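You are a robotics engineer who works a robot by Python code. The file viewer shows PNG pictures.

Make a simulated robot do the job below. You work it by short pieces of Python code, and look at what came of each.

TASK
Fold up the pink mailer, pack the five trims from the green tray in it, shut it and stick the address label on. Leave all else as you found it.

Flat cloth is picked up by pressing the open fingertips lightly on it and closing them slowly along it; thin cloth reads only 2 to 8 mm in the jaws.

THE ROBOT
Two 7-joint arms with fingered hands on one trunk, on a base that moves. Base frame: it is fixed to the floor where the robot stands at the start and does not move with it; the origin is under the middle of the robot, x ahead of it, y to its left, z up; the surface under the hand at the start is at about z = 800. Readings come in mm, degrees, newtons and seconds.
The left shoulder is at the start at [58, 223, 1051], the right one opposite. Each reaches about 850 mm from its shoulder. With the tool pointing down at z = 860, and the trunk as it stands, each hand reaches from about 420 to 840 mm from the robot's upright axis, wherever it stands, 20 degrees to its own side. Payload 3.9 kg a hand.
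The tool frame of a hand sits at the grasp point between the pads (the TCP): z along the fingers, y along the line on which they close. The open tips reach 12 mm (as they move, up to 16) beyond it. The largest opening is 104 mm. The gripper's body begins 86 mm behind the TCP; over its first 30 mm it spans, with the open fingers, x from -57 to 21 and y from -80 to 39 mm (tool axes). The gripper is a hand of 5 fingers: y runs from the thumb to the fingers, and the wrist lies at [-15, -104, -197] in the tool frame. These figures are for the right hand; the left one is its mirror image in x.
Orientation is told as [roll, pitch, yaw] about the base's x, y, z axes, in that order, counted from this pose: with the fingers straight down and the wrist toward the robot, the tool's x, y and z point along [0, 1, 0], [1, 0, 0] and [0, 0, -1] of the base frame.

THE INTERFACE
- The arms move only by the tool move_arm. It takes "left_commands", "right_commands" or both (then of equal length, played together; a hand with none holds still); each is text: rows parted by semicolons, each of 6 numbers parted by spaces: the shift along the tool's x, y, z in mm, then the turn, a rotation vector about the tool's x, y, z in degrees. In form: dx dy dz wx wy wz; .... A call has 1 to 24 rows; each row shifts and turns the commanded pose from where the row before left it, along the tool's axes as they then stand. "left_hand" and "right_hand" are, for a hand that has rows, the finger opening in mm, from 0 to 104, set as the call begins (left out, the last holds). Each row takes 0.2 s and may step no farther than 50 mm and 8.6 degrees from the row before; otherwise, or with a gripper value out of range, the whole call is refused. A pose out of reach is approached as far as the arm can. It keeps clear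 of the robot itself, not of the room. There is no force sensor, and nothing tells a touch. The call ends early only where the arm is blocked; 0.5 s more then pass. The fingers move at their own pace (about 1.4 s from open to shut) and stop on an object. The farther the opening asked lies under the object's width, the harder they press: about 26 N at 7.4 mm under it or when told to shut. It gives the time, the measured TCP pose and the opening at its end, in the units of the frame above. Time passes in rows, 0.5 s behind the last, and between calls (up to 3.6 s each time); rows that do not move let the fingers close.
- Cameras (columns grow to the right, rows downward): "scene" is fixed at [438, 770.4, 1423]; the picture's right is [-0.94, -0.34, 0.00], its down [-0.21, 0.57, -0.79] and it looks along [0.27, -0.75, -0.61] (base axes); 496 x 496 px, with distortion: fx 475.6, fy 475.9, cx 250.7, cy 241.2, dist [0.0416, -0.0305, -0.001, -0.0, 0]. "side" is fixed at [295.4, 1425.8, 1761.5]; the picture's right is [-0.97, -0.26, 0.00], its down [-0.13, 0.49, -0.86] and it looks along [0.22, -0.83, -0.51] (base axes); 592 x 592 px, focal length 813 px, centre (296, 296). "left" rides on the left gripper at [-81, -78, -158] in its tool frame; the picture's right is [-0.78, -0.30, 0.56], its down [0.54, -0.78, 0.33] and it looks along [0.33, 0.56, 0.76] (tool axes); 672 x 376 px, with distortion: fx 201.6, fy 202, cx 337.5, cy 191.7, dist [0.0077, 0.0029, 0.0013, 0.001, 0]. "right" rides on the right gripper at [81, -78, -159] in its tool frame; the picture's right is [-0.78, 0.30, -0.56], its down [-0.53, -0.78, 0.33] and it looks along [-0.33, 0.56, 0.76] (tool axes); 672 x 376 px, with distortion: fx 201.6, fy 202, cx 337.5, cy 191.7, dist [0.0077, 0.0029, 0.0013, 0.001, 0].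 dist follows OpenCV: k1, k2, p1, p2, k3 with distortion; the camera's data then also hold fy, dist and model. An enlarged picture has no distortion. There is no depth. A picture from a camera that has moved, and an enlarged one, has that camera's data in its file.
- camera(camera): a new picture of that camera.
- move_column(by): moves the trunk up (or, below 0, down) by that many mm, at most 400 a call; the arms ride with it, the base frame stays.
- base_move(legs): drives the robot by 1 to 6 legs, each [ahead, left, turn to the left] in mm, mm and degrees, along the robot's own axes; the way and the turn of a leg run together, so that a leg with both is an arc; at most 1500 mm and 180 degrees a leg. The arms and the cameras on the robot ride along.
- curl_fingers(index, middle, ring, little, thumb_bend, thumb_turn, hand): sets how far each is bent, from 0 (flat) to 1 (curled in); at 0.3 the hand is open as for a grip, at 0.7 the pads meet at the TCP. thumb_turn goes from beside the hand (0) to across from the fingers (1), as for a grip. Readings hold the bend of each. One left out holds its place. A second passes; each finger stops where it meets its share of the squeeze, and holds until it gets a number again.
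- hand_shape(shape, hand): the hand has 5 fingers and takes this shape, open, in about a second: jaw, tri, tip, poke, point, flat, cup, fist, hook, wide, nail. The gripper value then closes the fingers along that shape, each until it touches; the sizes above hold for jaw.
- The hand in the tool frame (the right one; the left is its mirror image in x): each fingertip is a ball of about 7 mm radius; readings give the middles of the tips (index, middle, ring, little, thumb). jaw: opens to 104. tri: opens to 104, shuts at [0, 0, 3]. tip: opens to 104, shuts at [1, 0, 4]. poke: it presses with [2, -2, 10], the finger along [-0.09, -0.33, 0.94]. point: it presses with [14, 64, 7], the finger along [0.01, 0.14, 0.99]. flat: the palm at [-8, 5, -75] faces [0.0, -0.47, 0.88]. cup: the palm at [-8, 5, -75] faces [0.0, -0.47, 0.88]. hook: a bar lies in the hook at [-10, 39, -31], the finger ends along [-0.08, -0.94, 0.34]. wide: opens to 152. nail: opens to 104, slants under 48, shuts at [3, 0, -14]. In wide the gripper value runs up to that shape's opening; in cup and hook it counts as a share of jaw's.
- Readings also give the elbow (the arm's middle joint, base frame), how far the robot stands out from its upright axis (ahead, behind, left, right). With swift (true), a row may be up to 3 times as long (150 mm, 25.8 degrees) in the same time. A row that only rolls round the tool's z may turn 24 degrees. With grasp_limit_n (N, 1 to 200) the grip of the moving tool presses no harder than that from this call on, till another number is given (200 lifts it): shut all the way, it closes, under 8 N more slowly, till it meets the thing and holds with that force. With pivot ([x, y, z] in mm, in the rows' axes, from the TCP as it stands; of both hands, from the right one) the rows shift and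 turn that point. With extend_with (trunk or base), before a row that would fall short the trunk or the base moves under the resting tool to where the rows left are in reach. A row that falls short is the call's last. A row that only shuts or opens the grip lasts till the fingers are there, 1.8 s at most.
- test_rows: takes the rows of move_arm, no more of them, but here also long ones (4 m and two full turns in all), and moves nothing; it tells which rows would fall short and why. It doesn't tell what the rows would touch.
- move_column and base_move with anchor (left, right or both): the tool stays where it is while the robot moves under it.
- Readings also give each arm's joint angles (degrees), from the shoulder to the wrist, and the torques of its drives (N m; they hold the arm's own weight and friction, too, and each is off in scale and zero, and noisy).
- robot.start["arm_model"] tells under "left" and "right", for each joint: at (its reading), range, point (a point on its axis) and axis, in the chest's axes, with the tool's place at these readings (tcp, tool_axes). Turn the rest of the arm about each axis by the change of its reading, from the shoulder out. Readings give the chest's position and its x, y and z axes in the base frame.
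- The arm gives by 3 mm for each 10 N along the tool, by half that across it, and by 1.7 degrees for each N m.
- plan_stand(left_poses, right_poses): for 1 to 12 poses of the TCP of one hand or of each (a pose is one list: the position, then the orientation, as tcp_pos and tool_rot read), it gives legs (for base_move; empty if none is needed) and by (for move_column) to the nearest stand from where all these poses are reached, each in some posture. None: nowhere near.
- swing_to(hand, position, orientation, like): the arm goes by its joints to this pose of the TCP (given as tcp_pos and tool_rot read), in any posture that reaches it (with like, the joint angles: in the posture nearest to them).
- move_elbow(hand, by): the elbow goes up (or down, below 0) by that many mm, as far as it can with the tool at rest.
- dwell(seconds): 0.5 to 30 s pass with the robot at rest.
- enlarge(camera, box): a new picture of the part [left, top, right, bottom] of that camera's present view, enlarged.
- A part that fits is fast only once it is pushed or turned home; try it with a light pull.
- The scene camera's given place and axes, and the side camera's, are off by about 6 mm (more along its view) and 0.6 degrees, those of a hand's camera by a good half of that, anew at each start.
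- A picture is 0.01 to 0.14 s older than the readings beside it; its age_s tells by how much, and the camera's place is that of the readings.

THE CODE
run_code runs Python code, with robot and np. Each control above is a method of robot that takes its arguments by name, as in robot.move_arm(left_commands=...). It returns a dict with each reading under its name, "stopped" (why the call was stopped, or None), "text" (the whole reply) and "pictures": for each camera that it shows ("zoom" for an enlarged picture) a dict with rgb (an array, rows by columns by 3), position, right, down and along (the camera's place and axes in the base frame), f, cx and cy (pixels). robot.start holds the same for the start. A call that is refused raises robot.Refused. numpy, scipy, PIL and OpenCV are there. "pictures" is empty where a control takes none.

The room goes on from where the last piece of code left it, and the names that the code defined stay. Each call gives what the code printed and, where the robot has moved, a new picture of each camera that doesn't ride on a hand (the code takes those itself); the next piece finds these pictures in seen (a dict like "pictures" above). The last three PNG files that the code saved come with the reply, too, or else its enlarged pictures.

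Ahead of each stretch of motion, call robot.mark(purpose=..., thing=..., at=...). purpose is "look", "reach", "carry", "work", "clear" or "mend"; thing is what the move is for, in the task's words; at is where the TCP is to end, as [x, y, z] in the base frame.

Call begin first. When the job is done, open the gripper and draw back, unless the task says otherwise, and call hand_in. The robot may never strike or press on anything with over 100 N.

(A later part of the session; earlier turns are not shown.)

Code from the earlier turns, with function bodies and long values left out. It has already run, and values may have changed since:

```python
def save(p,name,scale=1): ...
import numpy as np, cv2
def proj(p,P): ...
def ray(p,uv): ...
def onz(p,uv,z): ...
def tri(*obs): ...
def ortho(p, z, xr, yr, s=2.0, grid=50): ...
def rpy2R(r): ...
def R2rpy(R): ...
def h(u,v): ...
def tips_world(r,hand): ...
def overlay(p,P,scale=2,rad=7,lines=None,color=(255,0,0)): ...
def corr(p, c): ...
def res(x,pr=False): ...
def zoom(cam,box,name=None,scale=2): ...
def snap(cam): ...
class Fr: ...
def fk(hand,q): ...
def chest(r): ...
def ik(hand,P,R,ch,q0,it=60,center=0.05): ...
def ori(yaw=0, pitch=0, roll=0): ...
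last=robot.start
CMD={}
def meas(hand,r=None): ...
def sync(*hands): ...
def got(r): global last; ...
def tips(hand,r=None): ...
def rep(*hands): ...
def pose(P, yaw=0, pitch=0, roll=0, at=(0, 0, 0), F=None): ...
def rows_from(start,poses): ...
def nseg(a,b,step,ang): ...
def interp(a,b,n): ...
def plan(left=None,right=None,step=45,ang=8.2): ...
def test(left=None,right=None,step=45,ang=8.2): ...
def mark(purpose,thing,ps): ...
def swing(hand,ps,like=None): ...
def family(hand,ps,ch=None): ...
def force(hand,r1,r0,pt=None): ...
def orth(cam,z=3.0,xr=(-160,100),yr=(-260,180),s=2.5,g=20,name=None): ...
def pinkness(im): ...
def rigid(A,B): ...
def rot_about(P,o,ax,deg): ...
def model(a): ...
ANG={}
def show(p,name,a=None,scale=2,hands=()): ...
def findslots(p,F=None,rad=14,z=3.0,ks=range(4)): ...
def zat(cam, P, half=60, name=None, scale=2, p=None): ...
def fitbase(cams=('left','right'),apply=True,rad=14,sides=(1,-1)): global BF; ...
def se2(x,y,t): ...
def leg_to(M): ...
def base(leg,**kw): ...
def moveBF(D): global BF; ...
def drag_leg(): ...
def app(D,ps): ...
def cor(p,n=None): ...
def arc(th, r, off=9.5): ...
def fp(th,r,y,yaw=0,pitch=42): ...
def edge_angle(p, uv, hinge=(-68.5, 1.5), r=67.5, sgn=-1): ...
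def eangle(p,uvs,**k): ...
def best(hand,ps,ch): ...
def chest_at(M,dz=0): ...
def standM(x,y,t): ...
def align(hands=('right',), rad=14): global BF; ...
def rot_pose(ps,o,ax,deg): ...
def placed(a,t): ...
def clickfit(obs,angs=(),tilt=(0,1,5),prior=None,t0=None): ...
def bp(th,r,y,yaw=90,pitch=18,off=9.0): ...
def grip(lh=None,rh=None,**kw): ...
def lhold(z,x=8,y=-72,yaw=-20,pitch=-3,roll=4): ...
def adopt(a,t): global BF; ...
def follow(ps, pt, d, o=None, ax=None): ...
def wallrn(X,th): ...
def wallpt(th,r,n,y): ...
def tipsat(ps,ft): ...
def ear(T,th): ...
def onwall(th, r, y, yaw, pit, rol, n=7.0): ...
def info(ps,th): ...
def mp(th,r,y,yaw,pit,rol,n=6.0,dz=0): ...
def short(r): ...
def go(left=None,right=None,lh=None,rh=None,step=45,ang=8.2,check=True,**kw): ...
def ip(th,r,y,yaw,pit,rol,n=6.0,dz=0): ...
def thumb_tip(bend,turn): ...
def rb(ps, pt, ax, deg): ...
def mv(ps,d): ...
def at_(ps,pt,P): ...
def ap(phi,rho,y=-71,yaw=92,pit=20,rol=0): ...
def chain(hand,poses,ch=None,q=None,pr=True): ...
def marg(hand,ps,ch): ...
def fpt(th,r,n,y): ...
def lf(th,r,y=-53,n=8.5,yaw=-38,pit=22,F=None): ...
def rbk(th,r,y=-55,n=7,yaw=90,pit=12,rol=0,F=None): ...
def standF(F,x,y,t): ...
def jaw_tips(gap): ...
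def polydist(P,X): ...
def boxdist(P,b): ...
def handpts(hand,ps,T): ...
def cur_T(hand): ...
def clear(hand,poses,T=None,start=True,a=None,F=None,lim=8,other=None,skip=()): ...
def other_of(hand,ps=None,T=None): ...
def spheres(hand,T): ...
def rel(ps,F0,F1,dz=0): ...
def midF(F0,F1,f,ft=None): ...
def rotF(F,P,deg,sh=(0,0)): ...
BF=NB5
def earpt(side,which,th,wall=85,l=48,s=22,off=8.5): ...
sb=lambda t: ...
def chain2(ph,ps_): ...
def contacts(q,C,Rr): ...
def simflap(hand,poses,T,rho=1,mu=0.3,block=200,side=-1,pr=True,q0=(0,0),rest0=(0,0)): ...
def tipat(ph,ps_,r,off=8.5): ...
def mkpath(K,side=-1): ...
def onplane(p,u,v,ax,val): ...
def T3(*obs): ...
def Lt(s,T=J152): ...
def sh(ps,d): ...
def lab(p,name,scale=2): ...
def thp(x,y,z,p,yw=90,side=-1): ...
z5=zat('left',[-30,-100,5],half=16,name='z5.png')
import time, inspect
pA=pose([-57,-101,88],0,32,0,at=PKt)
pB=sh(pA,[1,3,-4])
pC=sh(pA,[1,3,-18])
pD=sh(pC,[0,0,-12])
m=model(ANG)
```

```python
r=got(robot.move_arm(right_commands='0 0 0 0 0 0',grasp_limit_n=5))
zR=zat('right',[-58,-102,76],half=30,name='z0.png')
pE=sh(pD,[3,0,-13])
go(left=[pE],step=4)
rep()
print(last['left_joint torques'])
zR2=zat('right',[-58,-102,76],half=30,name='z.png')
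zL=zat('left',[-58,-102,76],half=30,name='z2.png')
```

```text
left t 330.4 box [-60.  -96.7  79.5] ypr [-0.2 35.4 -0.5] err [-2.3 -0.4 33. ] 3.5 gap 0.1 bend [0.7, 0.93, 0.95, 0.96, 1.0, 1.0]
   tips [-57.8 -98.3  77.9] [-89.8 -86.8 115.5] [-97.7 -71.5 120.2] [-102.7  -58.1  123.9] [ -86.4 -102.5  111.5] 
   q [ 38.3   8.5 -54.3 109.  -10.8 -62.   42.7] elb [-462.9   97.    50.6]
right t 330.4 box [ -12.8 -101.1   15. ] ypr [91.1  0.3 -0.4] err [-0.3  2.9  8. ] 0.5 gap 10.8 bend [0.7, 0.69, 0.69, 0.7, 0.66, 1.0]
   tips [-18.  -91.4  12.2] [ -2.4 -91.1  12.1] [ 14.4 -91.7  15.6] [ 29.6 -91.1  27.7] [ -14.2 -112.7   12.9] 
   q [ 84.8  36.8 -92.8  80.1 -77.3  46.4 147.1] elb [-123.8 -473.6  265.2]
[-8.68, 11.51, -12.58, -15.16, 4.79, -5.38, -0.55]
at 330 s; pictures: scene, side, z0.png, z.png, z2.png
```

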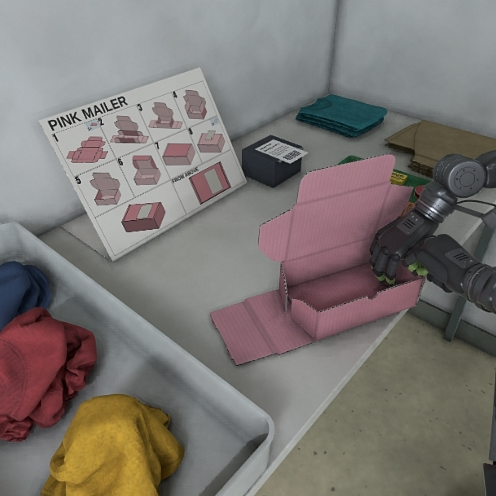

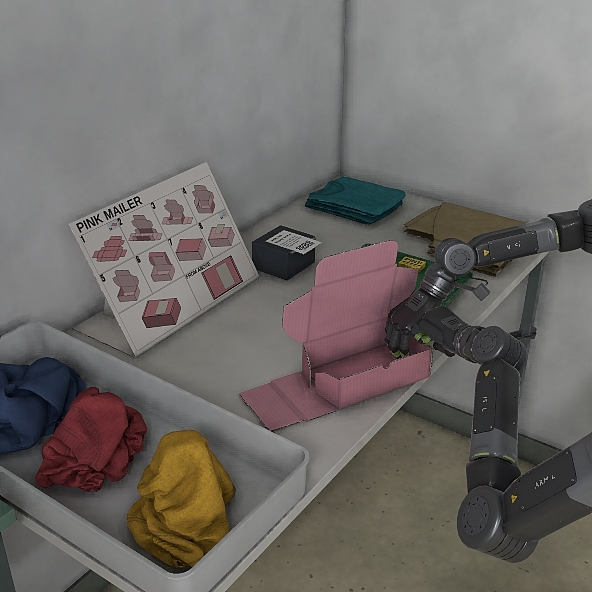

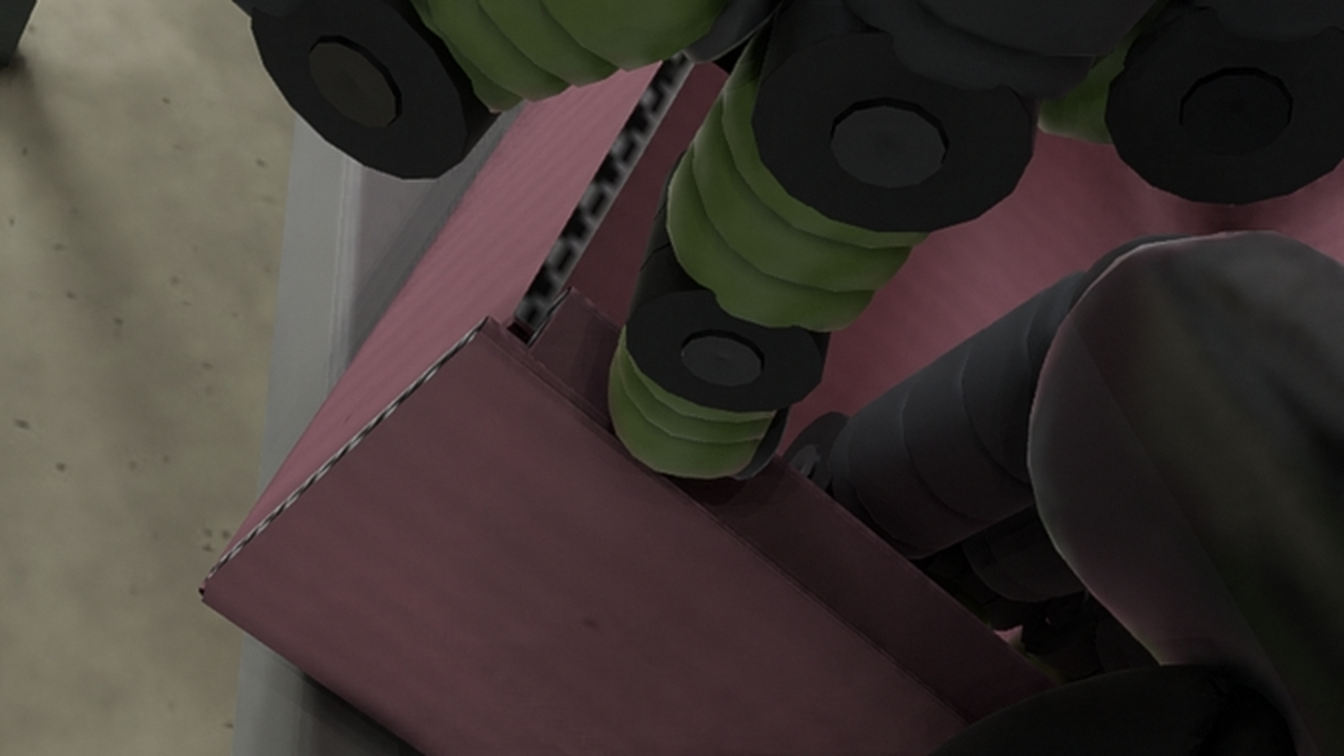

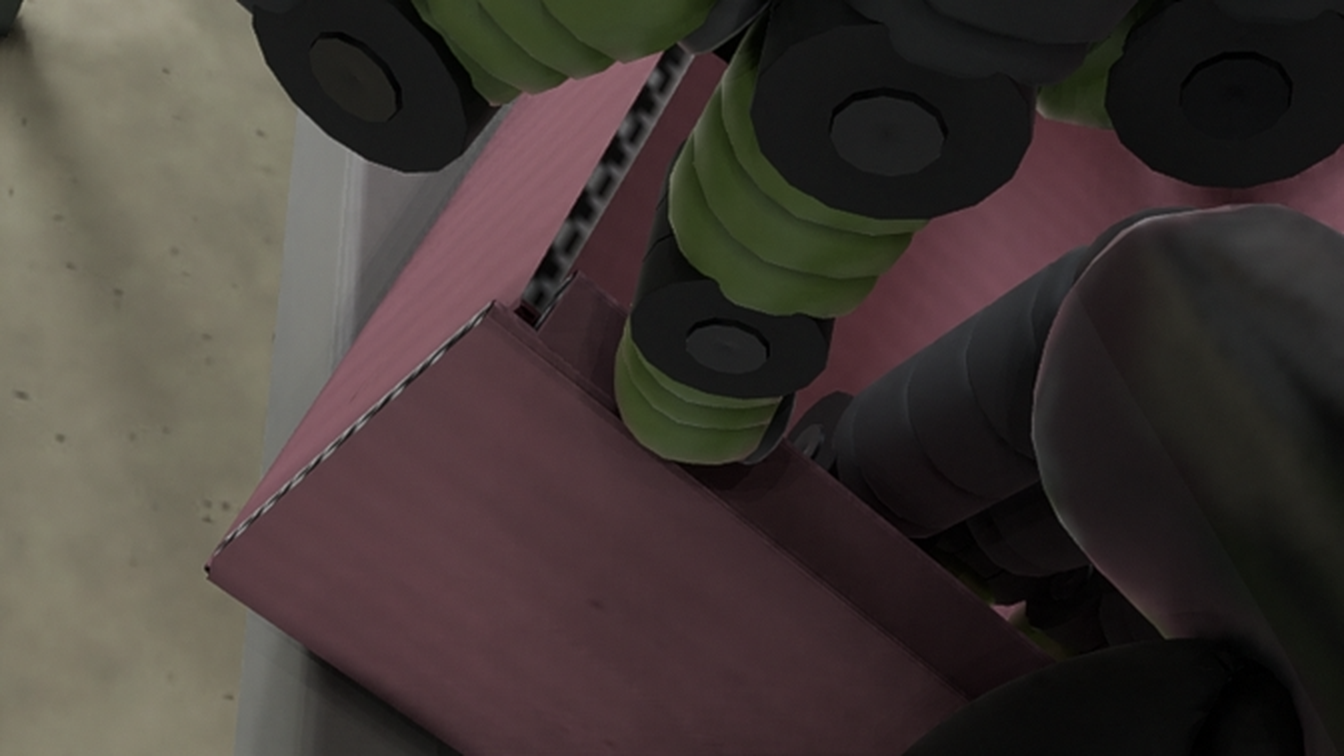

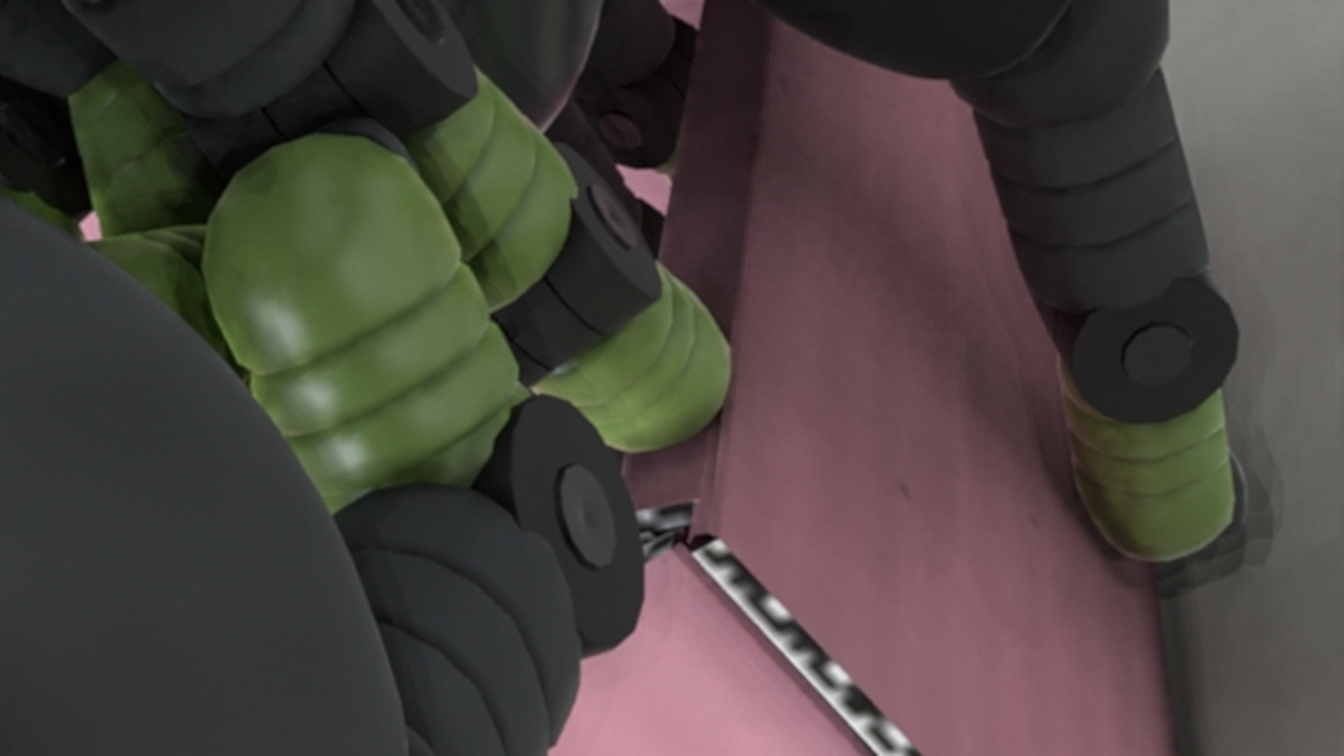

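```python
mark('work','pink mailer: check that the right inner wall holds',pB)
go(left=[sh(pC,[0,0,5]),sh(pB,[0,0,-1])],step=8)
rep('left')
zR=zat('right',[-58,-102,76],half=30,name='z0.png')
zL0=zat('left',[-66,-101,70],half=15,name='z1.png')
```

```text
left t 332.8 box [-58.7 -96.7  85.2] ypr [-0.3 32.  -0. ] err [ 2.  -0.4  0.7] 0.3 gap 0.1 bend [0.71, 0.93, 0.95, 0.96, 1.0, 1.0]
   tips [-56.8 -98.7  83. ] [-86.4 -87.2 122.9] [-94.  -71.9 128.3] [-98.8 -58.6 132.3] [ -83.2 -102.8  118.6] 
   q [ 40.1   7.5 -53.6 110.   -7.4 -67.2  40.5] elb [-454.3   96.2   52.6]
at 333 s; pictures: scene, side, z0.png, z1.png
```

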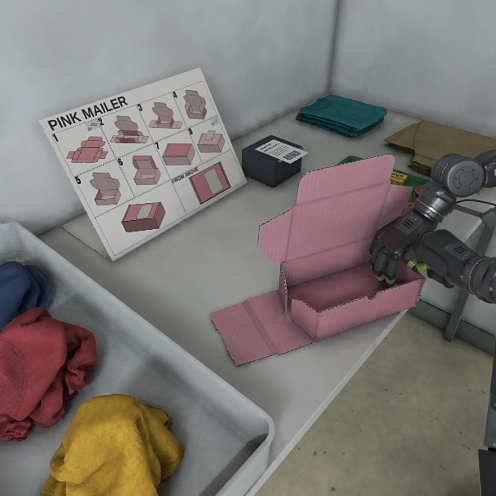

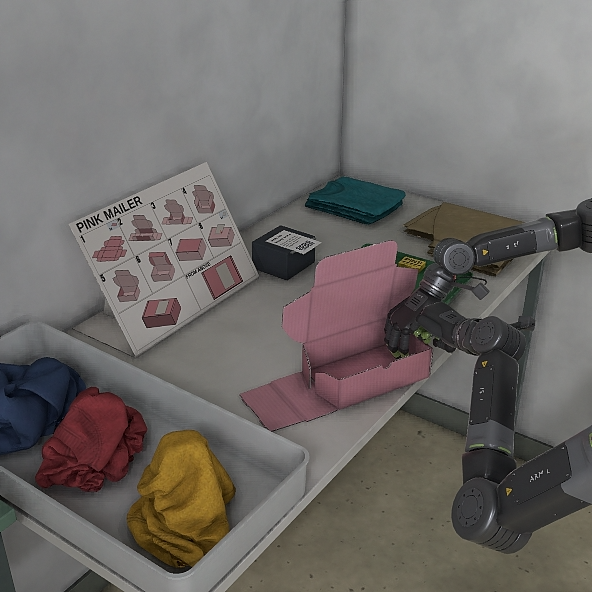

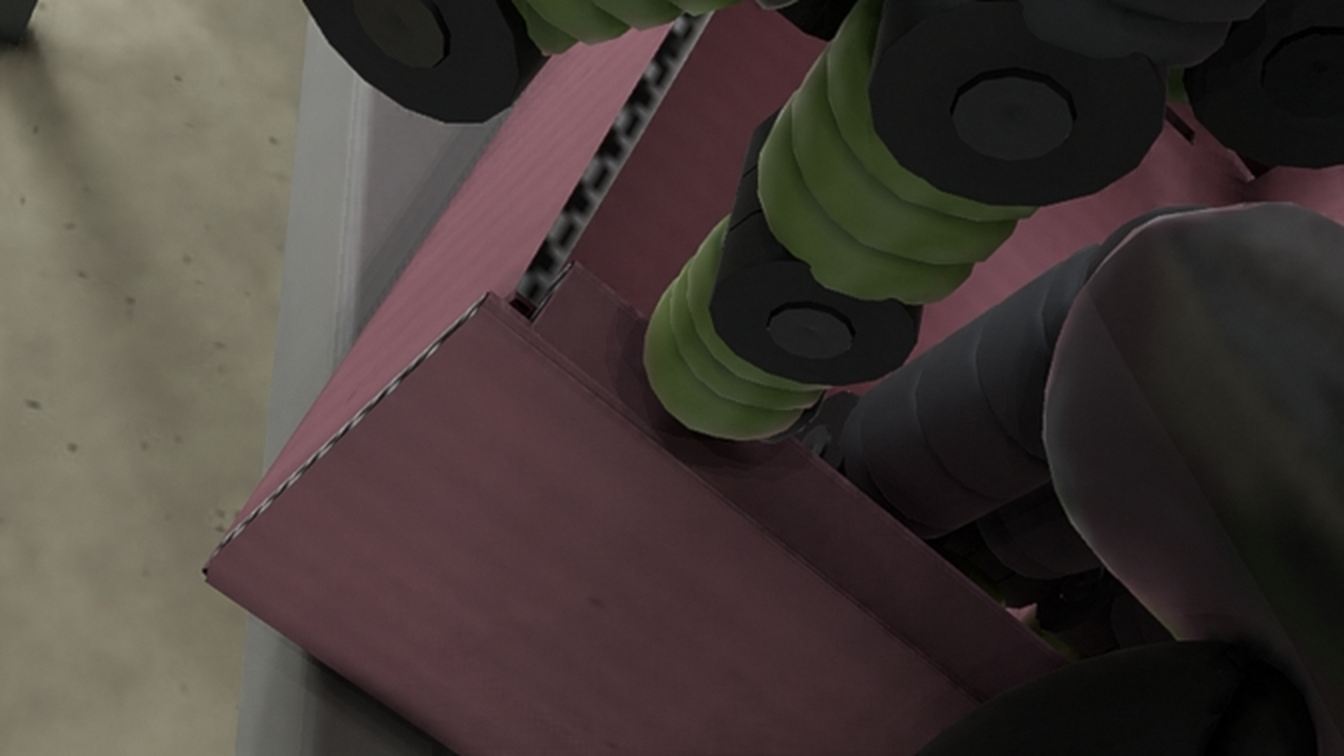

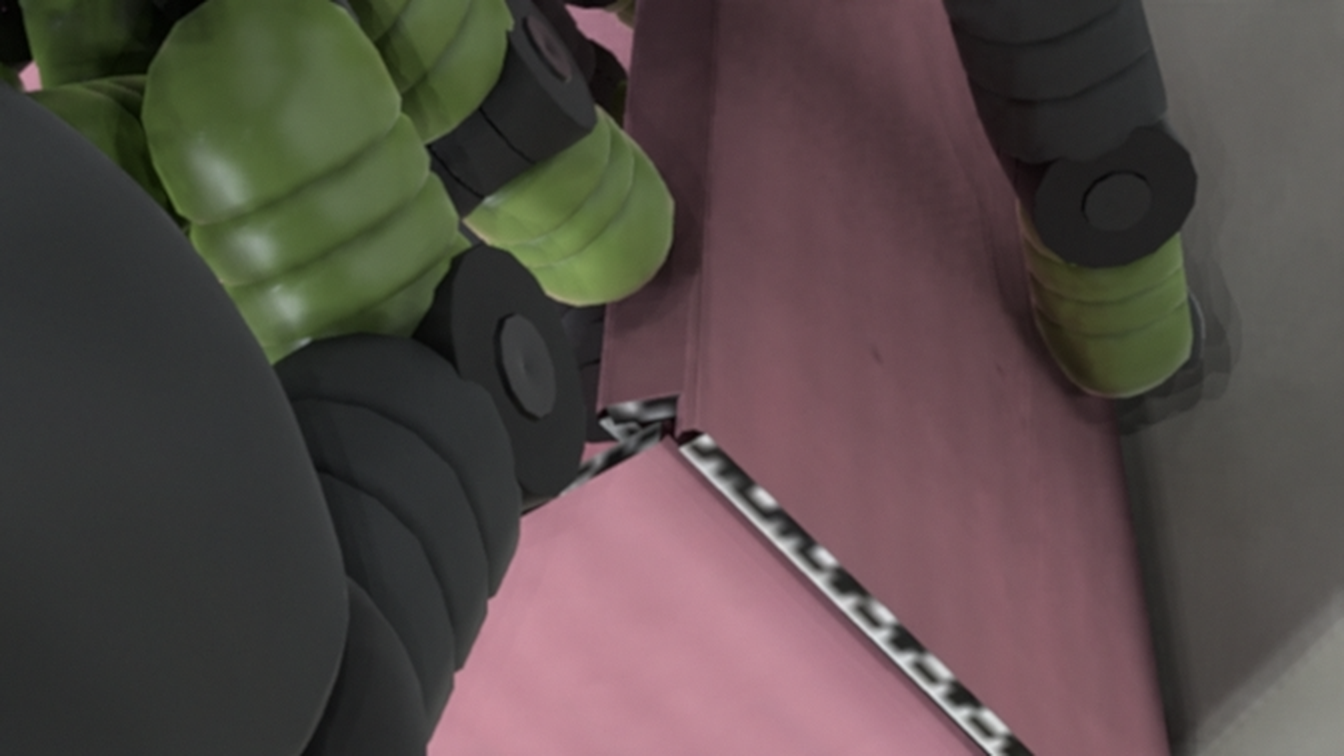

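```python
c0=CMD['right']
go(right=[sh(c0,[0,2,8])],step=4)
go(right=[sh(c0,[0,2,10]),sh(c0,[0,3,13]),sh(c0,[0,3,13])],rh=24,grasp_limit_n=200)
rep('right')
zR=zat('right',[-58,-102,76],half=30,name='z0.png')
zL1=zat('left',[-66,-101,70],half=15,name='z1.png')
z1=zat('scene',[0,-100,25],half=60,name='z2.png')
```

```text
right t 335.5 box [ -15.4 -100.3   18.5] ypr [91.3 -0.1  0.2] err [-2.9  0.7 -1.5] 0.4 gap 22.9 bend [0.6, 0.6, 0.61, 0.61, 0.61, 1.0]
   tips [-21.7 -80.3  14.9] [ -4.6 -81.   14.2] [ 11.1 -79.8  18.3] [ 27.4 -77.8  31.3] [ -15.  -120.4   15.4] 
   q [ 86.   37.1 -93.1  81.9 -77.9  47.1 149.2] elb [-123.2 -474.   270.2]
at 336 s; pictures: scene, side, z0.png, z1.png, z2.png
```

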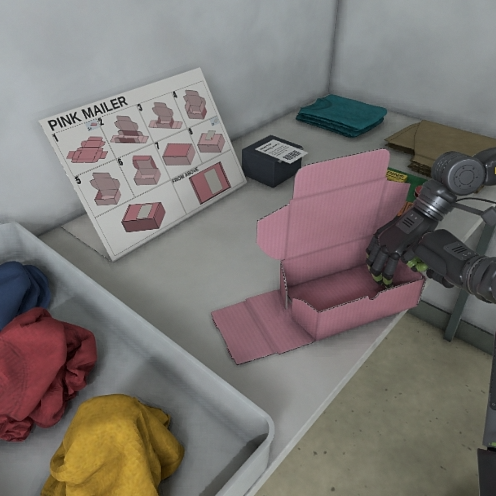

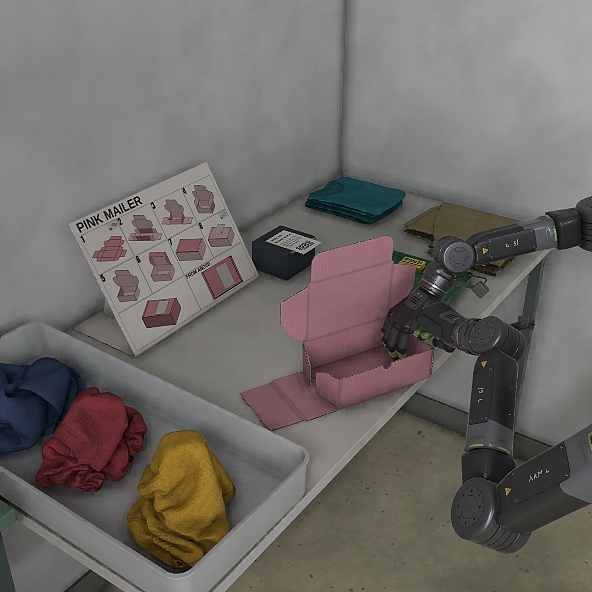

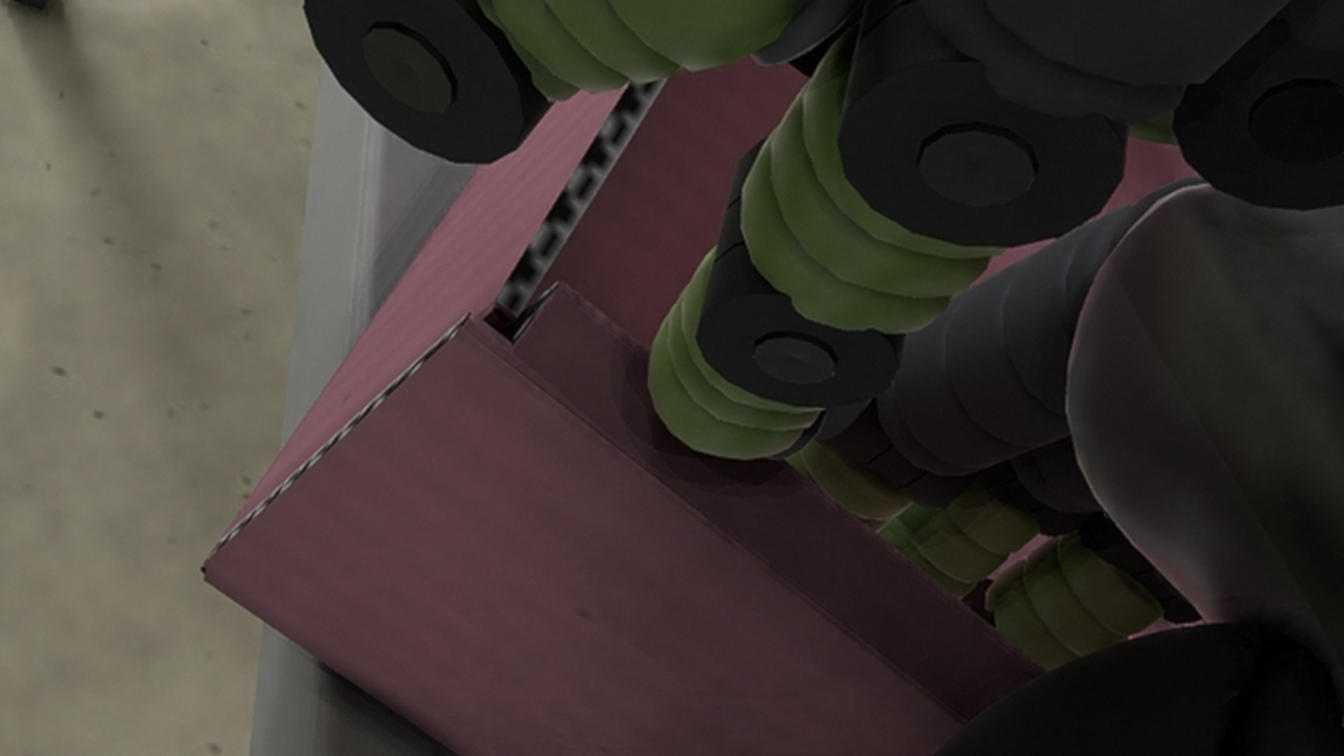

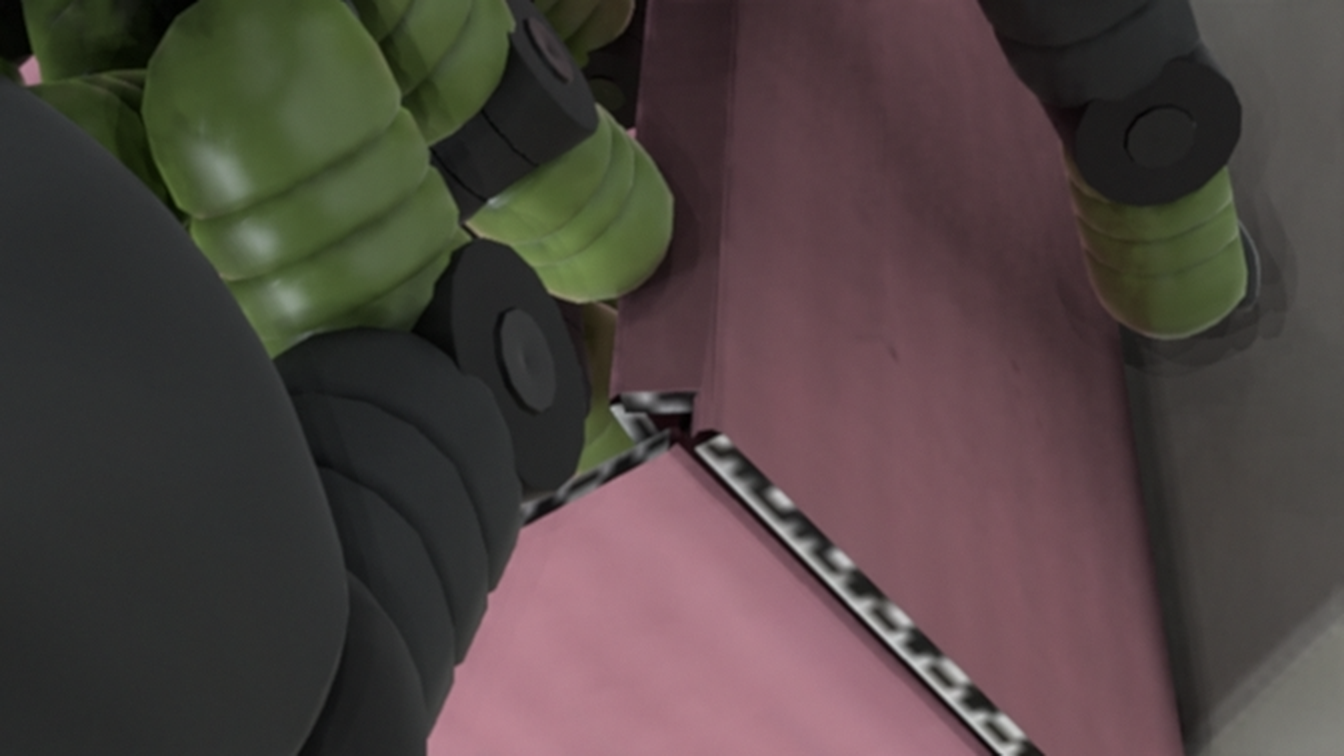

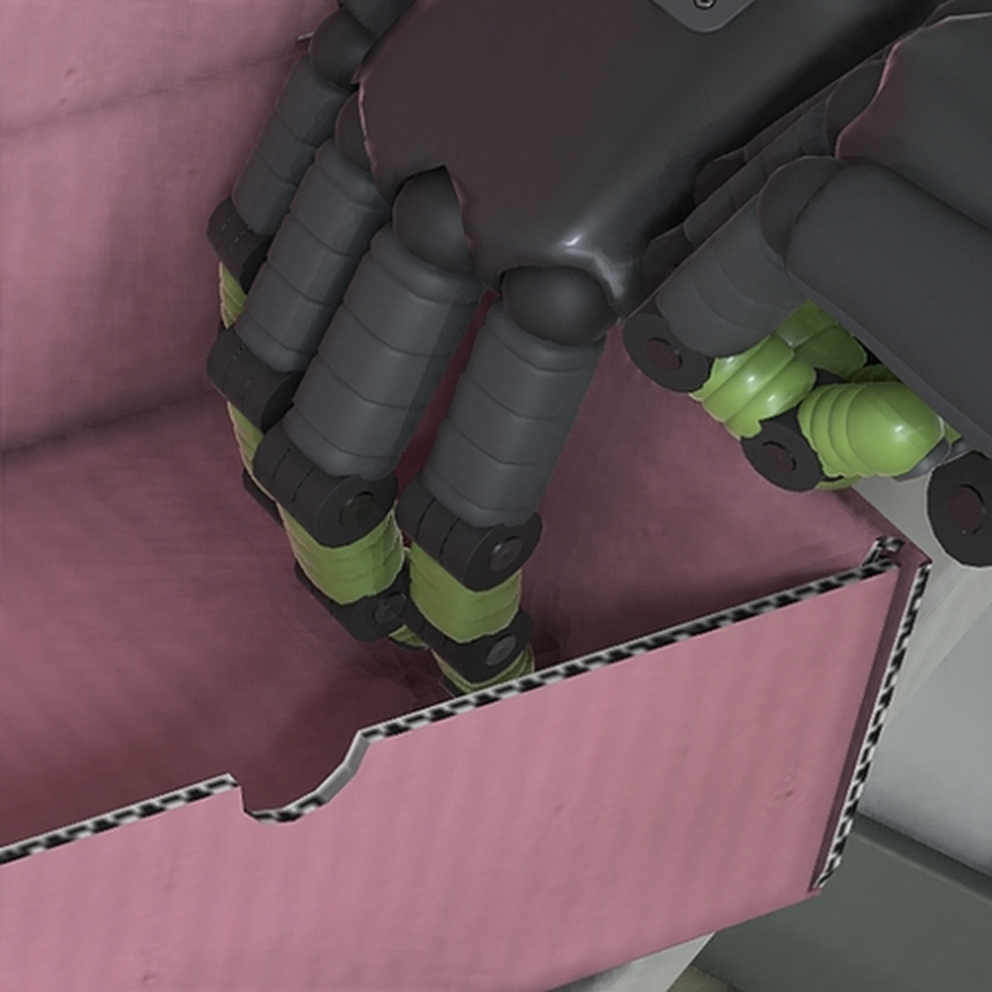

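```python
for nm,a,b in [('outer top',(468,314),(722,434)),('S1',(513,343),(694,393)),('S2',(560,283),(613,393)),('F outer',(497,303),(672,444)),('F inner',(517,318),(668,429))]:
    print(nm,T3((zR,*a),(zL1,*b)))
import os,glob
for k,v in list(globals().items()):
    if isinstance(v,dict) and 'rgb' in v and 'position' in v:
        c=BF.l(v['position']); X=BF.w([-30,-100,5]); uv=proj(v,X)[0]; H,W=v['rgb'].shape[:2]
        if 0<uv[0]<W and 0<uv[1]<H and v['f']>400 and np.linalg.norm(c)<500: print(k,c.round(),round(v['f']),uv.round())
print(sorted([(round(os.path.getmtime(f)-time.time()),f) for f in glob.glob('*.png')])[-30:])
```

```text
outer top (array([ -74.4, -105.2,   70.5]), [0.6, 0.6])
S1 (array([ -70.3, -104.4,   71.3]), [0.3, 0.3])
S2 (array([-69.9, -99.3,  74.7]), [0.4, 0.4])
F outer (array([ -72.6, -101.2,   70. ]), [0.3, 0.3])
F inner (array([ -70.5, -100.8,   69.8]), [0.4, 0.4])
z [-213. -186.  179.] 1210 [544. 320.]
z3 [ -92. -202.  157.] 699 [345. 318.]
z5 [-79.  67. 206.] 1233 [343. 191.]
zr [ -92. -182.  165.] 675 [353. 297.]
zR [ -93. -179.  170.] 793 [270. 364.]
zL [-216. -181.  162.] 1210 [557. 352.]
zR2 [ -94. -180.  166.] 780 [261. 368.]
zL0 [-210. -182.  173.] 1211 [536. 268.]
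zL1 [-209. -183.  174.] 1211 [532. 266.]
[(-7782, 'card.png'), (-2457, 'b.png'), (-2455, 'a.png'), (-2400, 'c.png'), (-2342, 'sd.png'), (-792, 'z6.png'), (-752, 'z4.png'), (-522, 'l0.png'), (-494, 'z5.png'), (-388, 's.png'), (-387, 'l.png'), (-387, 'r.png'), (-307, 'z3.png'), (-207, 'z.png'), (-80, 'z0.png'), (-78, 'z1.png'), (-77, 'z2.png')]
at 336 s; pictures: none, as the robot has not moved
```

```python
from PIL import Image
import cv2
im=z5['rgb'].astype(float); im=np.clip(im*1.8,0,255).astype(np.uint8)
Image.fromarray(im).resize((1344,752),Image.BICUBIC).save('a.png')
print(z5['rgb'].shape)
for k in ('z4','z6'):
    print(k, k in globals() and BF.l(globals()[k]['position']))
```

```text
(378, 672, 3)
z4 [-90.1 145.8 197.6]
z6 [-1050.4   820.5   955.6]
at 336 s; pictures: a.png
```

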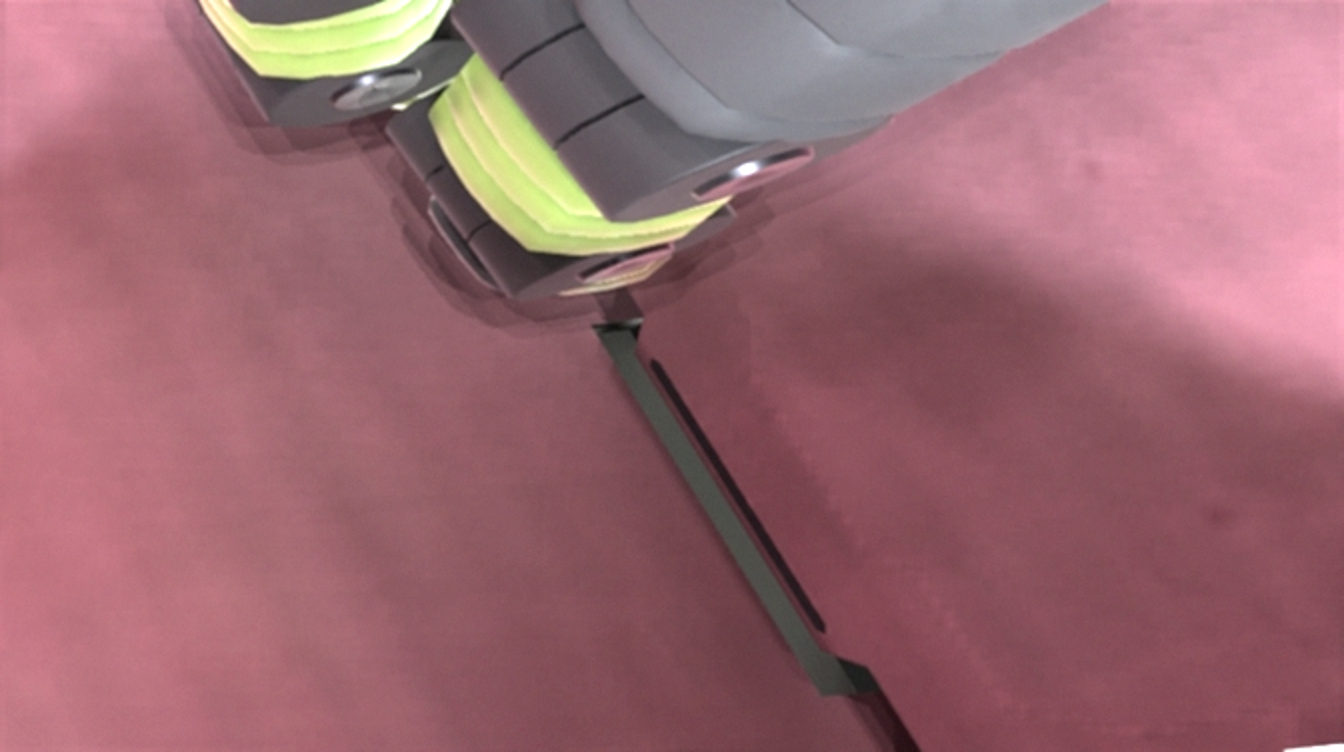

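View z4.png

```text
The path z4.png is not an absolute path, it should start with `/`. Maybe you meant /z4.png?
```

```python
P=dict(A=(596,326),B=(822,695),C=(643,320),D=(878,693),E=(636,338),F=(835,657),G=(870,668),L0=(655,360),L1=(825,630),W=(918,750),W2=(893,750))
sc=752/756
for k,(u,v) in P.items(): print(k,onplane(z5,u,v/sc,2,3).round(1))
yA=onplane(z5,596,326/sc,2,3)[1]
for dy in (0,1,2,3):
    print(dy,{k:onplane(z5,P[k][0],P[k][1]/sc,1,yA-dy).round(1).tolist() for k in ('E','F','G','L0','L1','W')})
im=z5['rgb'].astype(float); im=np.clip(im*2.2,0,255).astype(np.uint8)
a=Image.fromarray(im[135:200,275:355]).resize((800,650),Image.BICUBIC); b=Image.fromarray(im[300:365,385:465]).resize((800,650),Image.BICUBIC)
W=Image.new('RGB',(1600,650)); W.paste(a,(0,0)); W.paste(b,(800,0)); W.save('a.png')
print(os.getcwd())
```

```text
A [-24.3 -97.7   3. ]
B [-53.1 -96.3   3. ]
C [ -24.4 -101.4    3. ]
D [ -53.5 -100.2    3. ]
E [ -25.7 -100.     3. ]
F [-50.7 -98.9   3. ]
G [ -51.8 -100.8    3. ]
L0 [ -27.6 -100.3    3. ]
L1 [-48.8 -99.5   3. ]
W [ -57.5 -100.3    3. ]
W2 [-57.3 -98.6   3. ]
0 {'E': [-26.5, -97.7, 5.8], 'F': [-50.9, -97.7, 4.5], 'G': [-52.3, -97.7, 6.7], 'L0': [-28.4, -97.7, 6.2], 'L1': [-49.1, -97.7, 5.2], 'W': [-57.9, -97.7, 6.1]}
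1 {'E': [-26.1, -98.7, 4.6], 'F': [-50.7, -98.7, 3.3], 'G': [-52.1, -98.7, 5.5], 'L0': [-28.1, -98.7, 5.0], 'L1': [-48.9, -98.7, 3.9], 'W': [-57.7, -98.7, 4.9]}
2 {'E': [-25.8, -99.7, 3.4], 'F': [-50.6, -99.7, 2.1], 'G': [-51.9, -99.7, 4.3], 'L0': [-27.8, -99.7, 3.7], 'L1': [-48.7, -99.7, 2.7], 'W': [-57.6, -99.7, 3.7]}
3 {'E': [-25.5, -100.7, 2.2], 'F': [-50.4, -100.7, 0.8], 'G': [-51.8, -100.7, 3.1], 'L0': [-27.5, -100.7, 2.5], 'L1': [-48.6, -100.7, 1.5], 'W': [-57.5, -100.7, 2.5]}
/workdir/runs/start0
at 336 s; pictures: a.png
```

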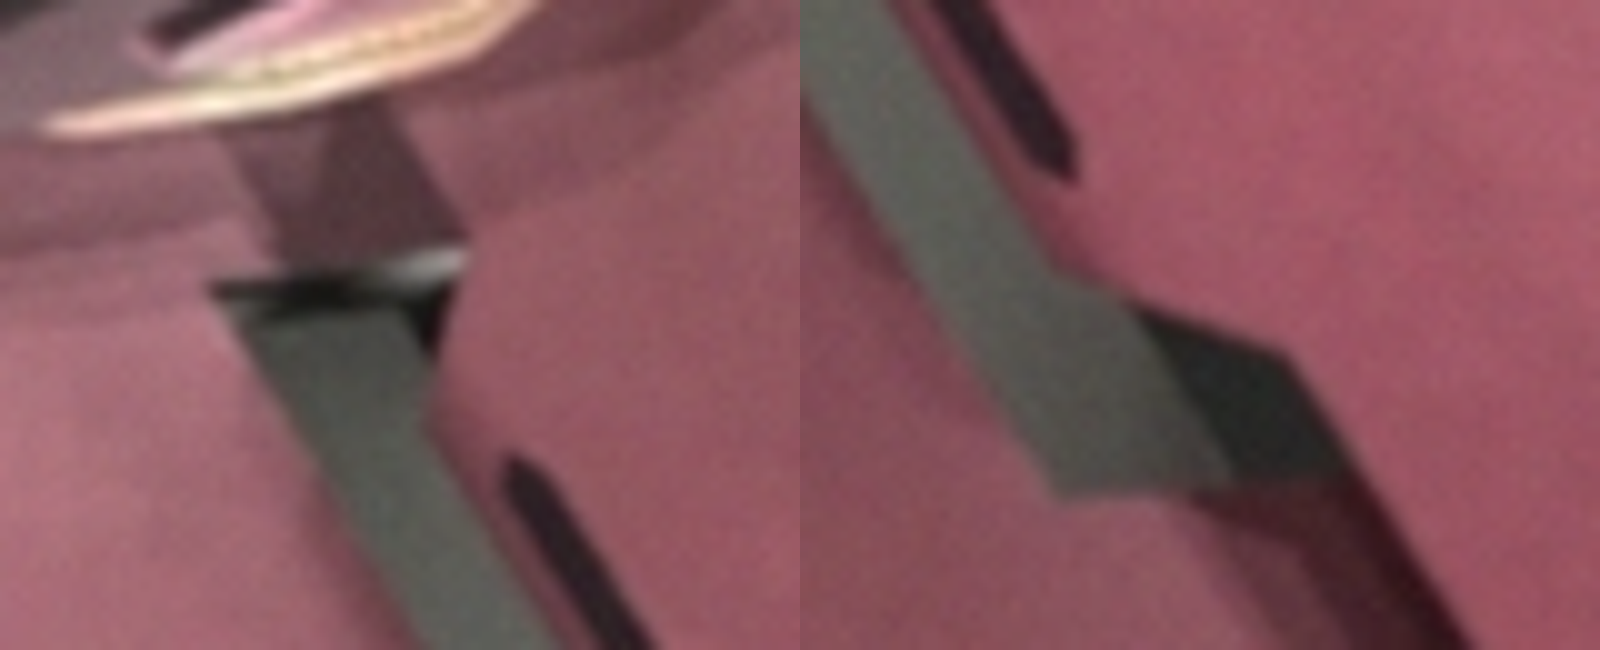

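```python
a1=zat('scene',[20,101,3],half=30,name='z.png')
a2=zat('scene',[-10,245,3],half=60,name='z2.png')
a3=zat('right',[36,101,3],half=30,name='z3.png')
```

```text
at 336 s; pictures: z.png, z2.png, z3.png
```

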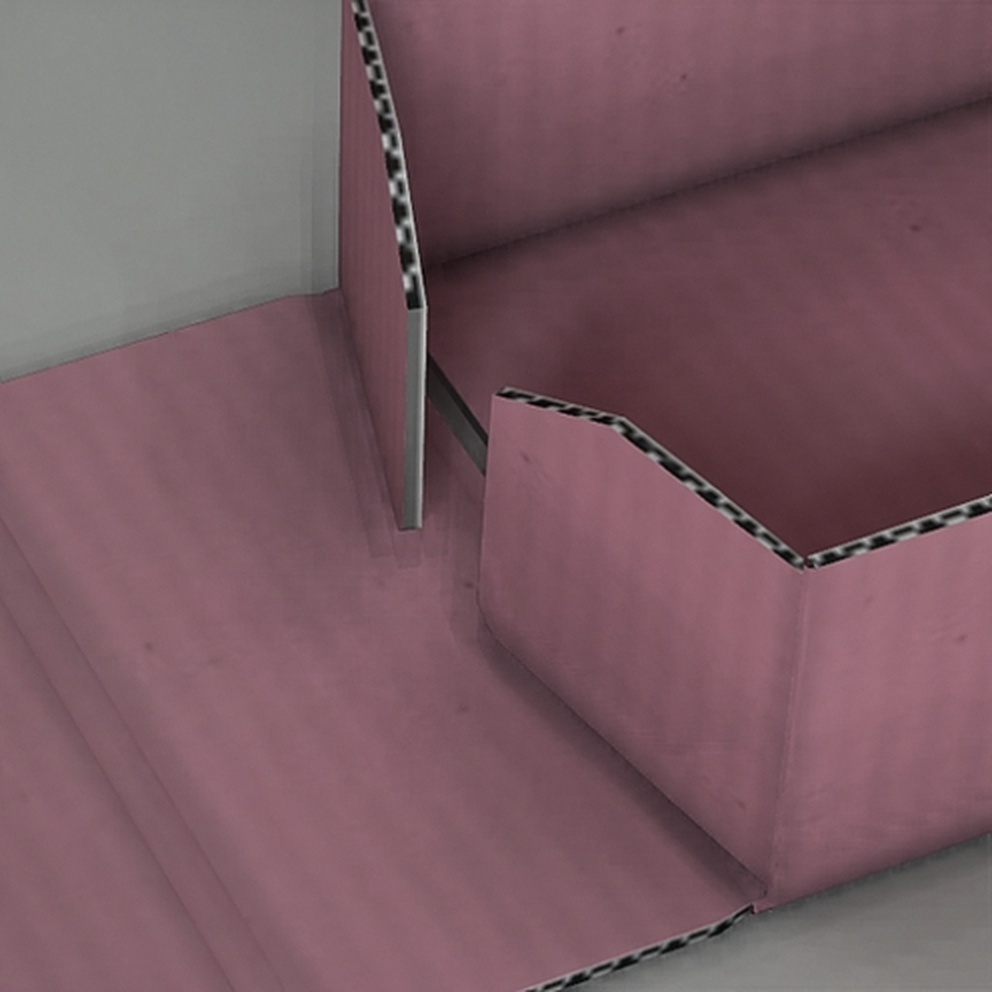

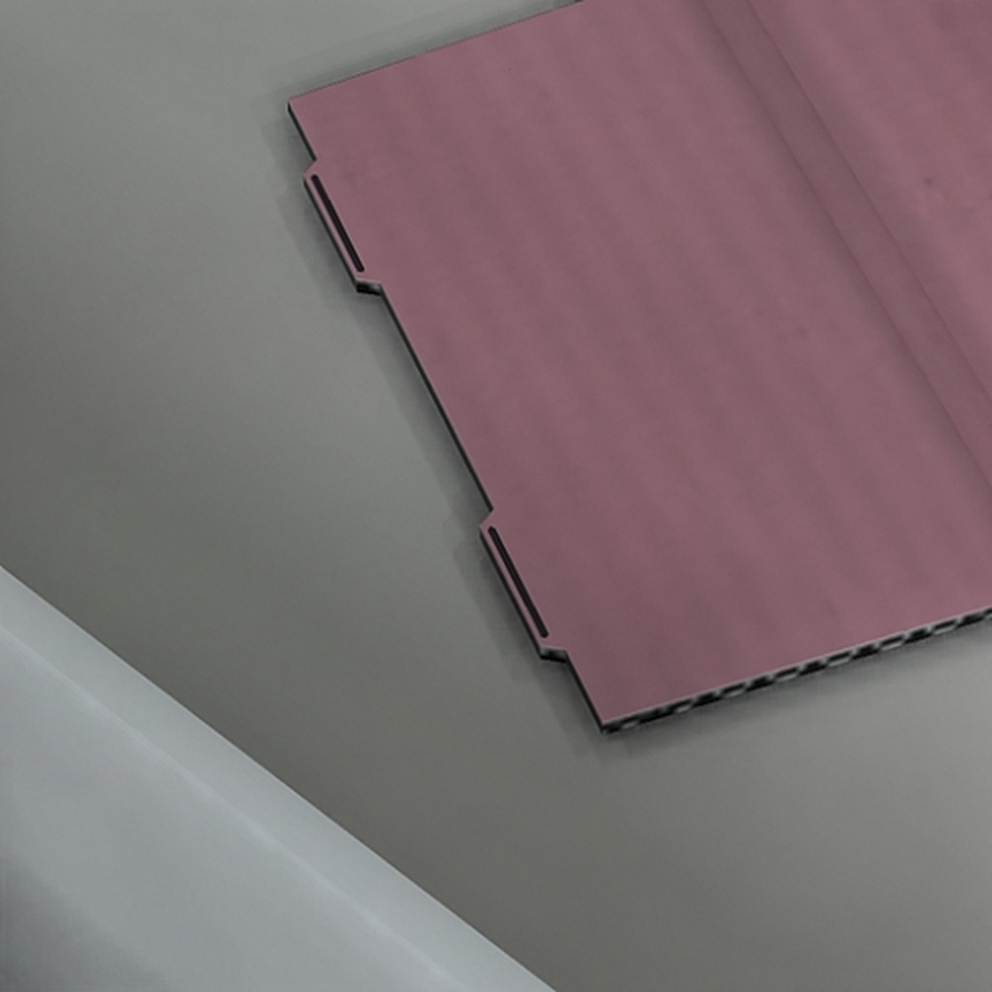

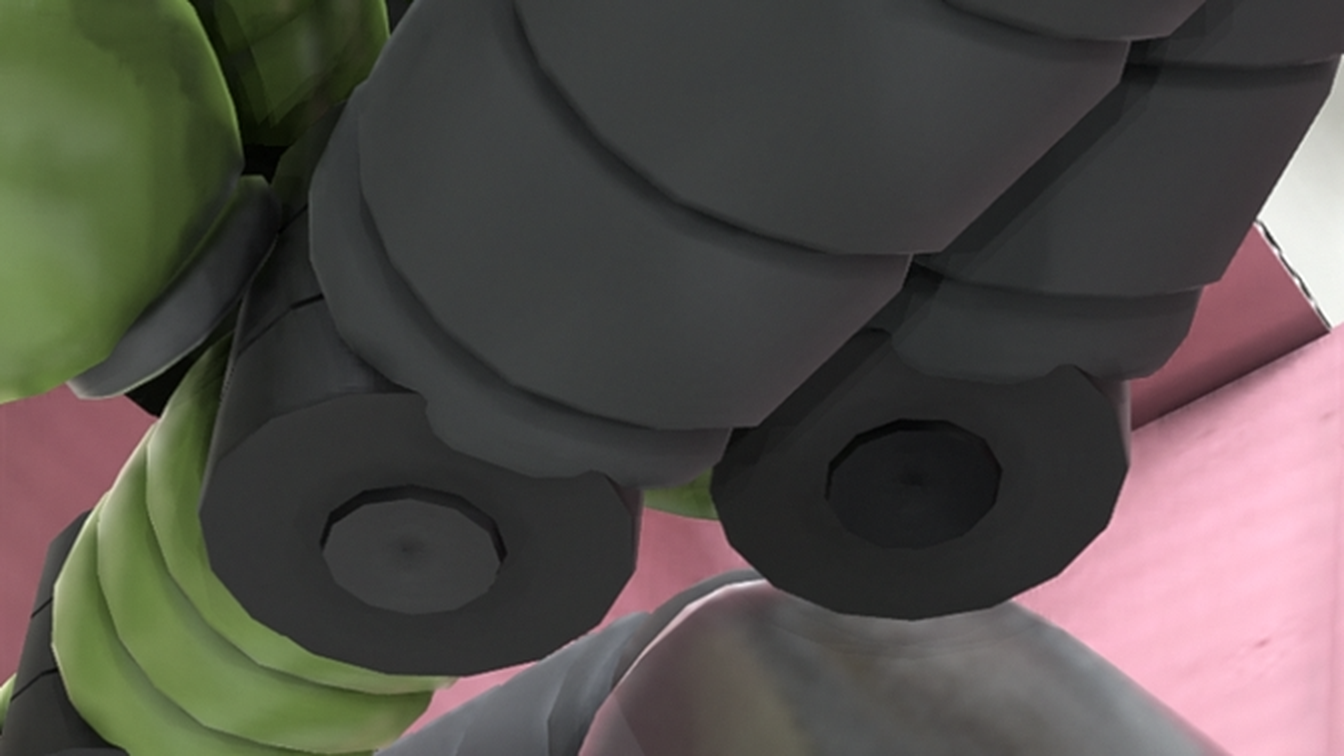

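```python
def crop(p,box,name,gain=1.6,size=1000):
    im=np.clip(p['rgb'].astype(float)*gain,0,255).astype(np.uint8); l,t,r,b=[int(x/2) for x in box]
    Image.fromarray(im[t:b,l:r]).resize((size,int(size*(b-t)/(r-l))),Image.BICUBIC).save(name)
crop(a1,(400,330,520,500),'a.png',2.0,720)
for k,(u,v) in dict(far0=(428,352),far1=(486,436),near0=(427,396),near1=(485,477)).items(): print(k,onplane(a1,u,v,2,3).round(1))
print('spine')
for k,(u,v) in dict(s1a=(0,512),s1b=(290,990),s2a=(0,597),s2b=(232,990)).items(): print(k,onplane(a1,u,v,2,3).round(1))
for k,(u,v) in dict(cB=(289,100),tB0=(317,160),tB1=(305,176),tB2=(358,281),tB3=(383,284),tF0=(494,509),tF1=(481,528),tF2=(541,647),tF3=(566,650),cF=(603,723),l0=(314,176),l1=(361,269),l2=(492,528),l3=(546,635),s2a=(700,0),s2b=(990,484),s1a=(748,0),s1b=(990,400)).items(): print(k,onplane(a2,u,v,2,3).round(1))
```

```text
far0 [54.7 94.4  3. ]
far1 [34.4 95.7  3. ]
near0 [46.1 99.5  3. ]
near1 [ 26.7 100.3   3. ]
spine
s1a [ 52.8 170.6   3. ]
s1b [-48.5 175.6   3. ]
s2a [ 36.8 178.5   3. ]
s2b [-44.9 182.9   3. ]
cB [ 75.1 241.7   3. ]
tB0 [ 61.9 242.7   3. ]
tB1 [ 59.7 245.6   3. ]
tB2 [ 37.  246.7   3. ]
tB3 [ 34.9 243.7   3. ]
tF0 [-10.5 246.3   3. ]
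tF1 [-12.8 249.3   3. ]
tF2 [-35.3 250.4   3. ]
tF3 [-37.3 247.6   3. ]
cF [-50.6 248.2   3. ]
l0 [ 59.1 244.4   3. ]
l1 [ 39.  245.4   3. ]
l2 [-13.5 247.9   3. ]
l3 [-33.7 248.9   3. ]
s2a [ 67. 177.   3.]
s2b [-37.  182.1   3. ]
s1a [ 63.8 170.4   3. ]
s1b [-23.5 174.8   3. ]
at 336 s; pictures: a.png
```

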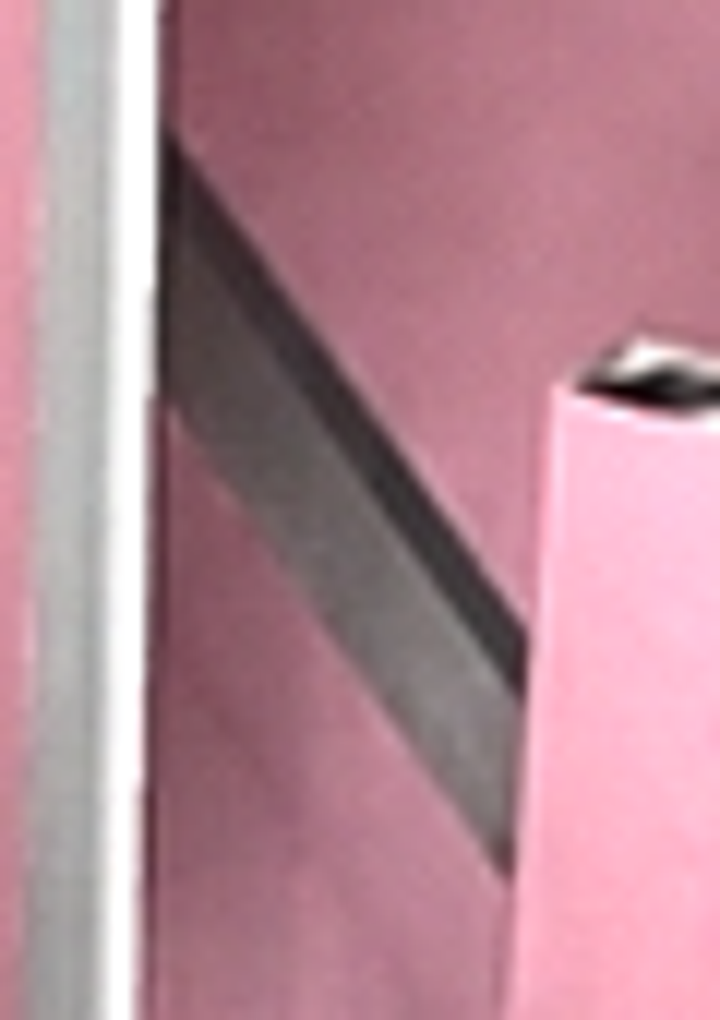

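```python
zs=zat('scene',[0,60,40],half=110,name='z.png')
zd=zat('side',[0,20,40],half=140,name='z2.png')
```

```text
at 336 s; pictures: z.png, z2.png
```

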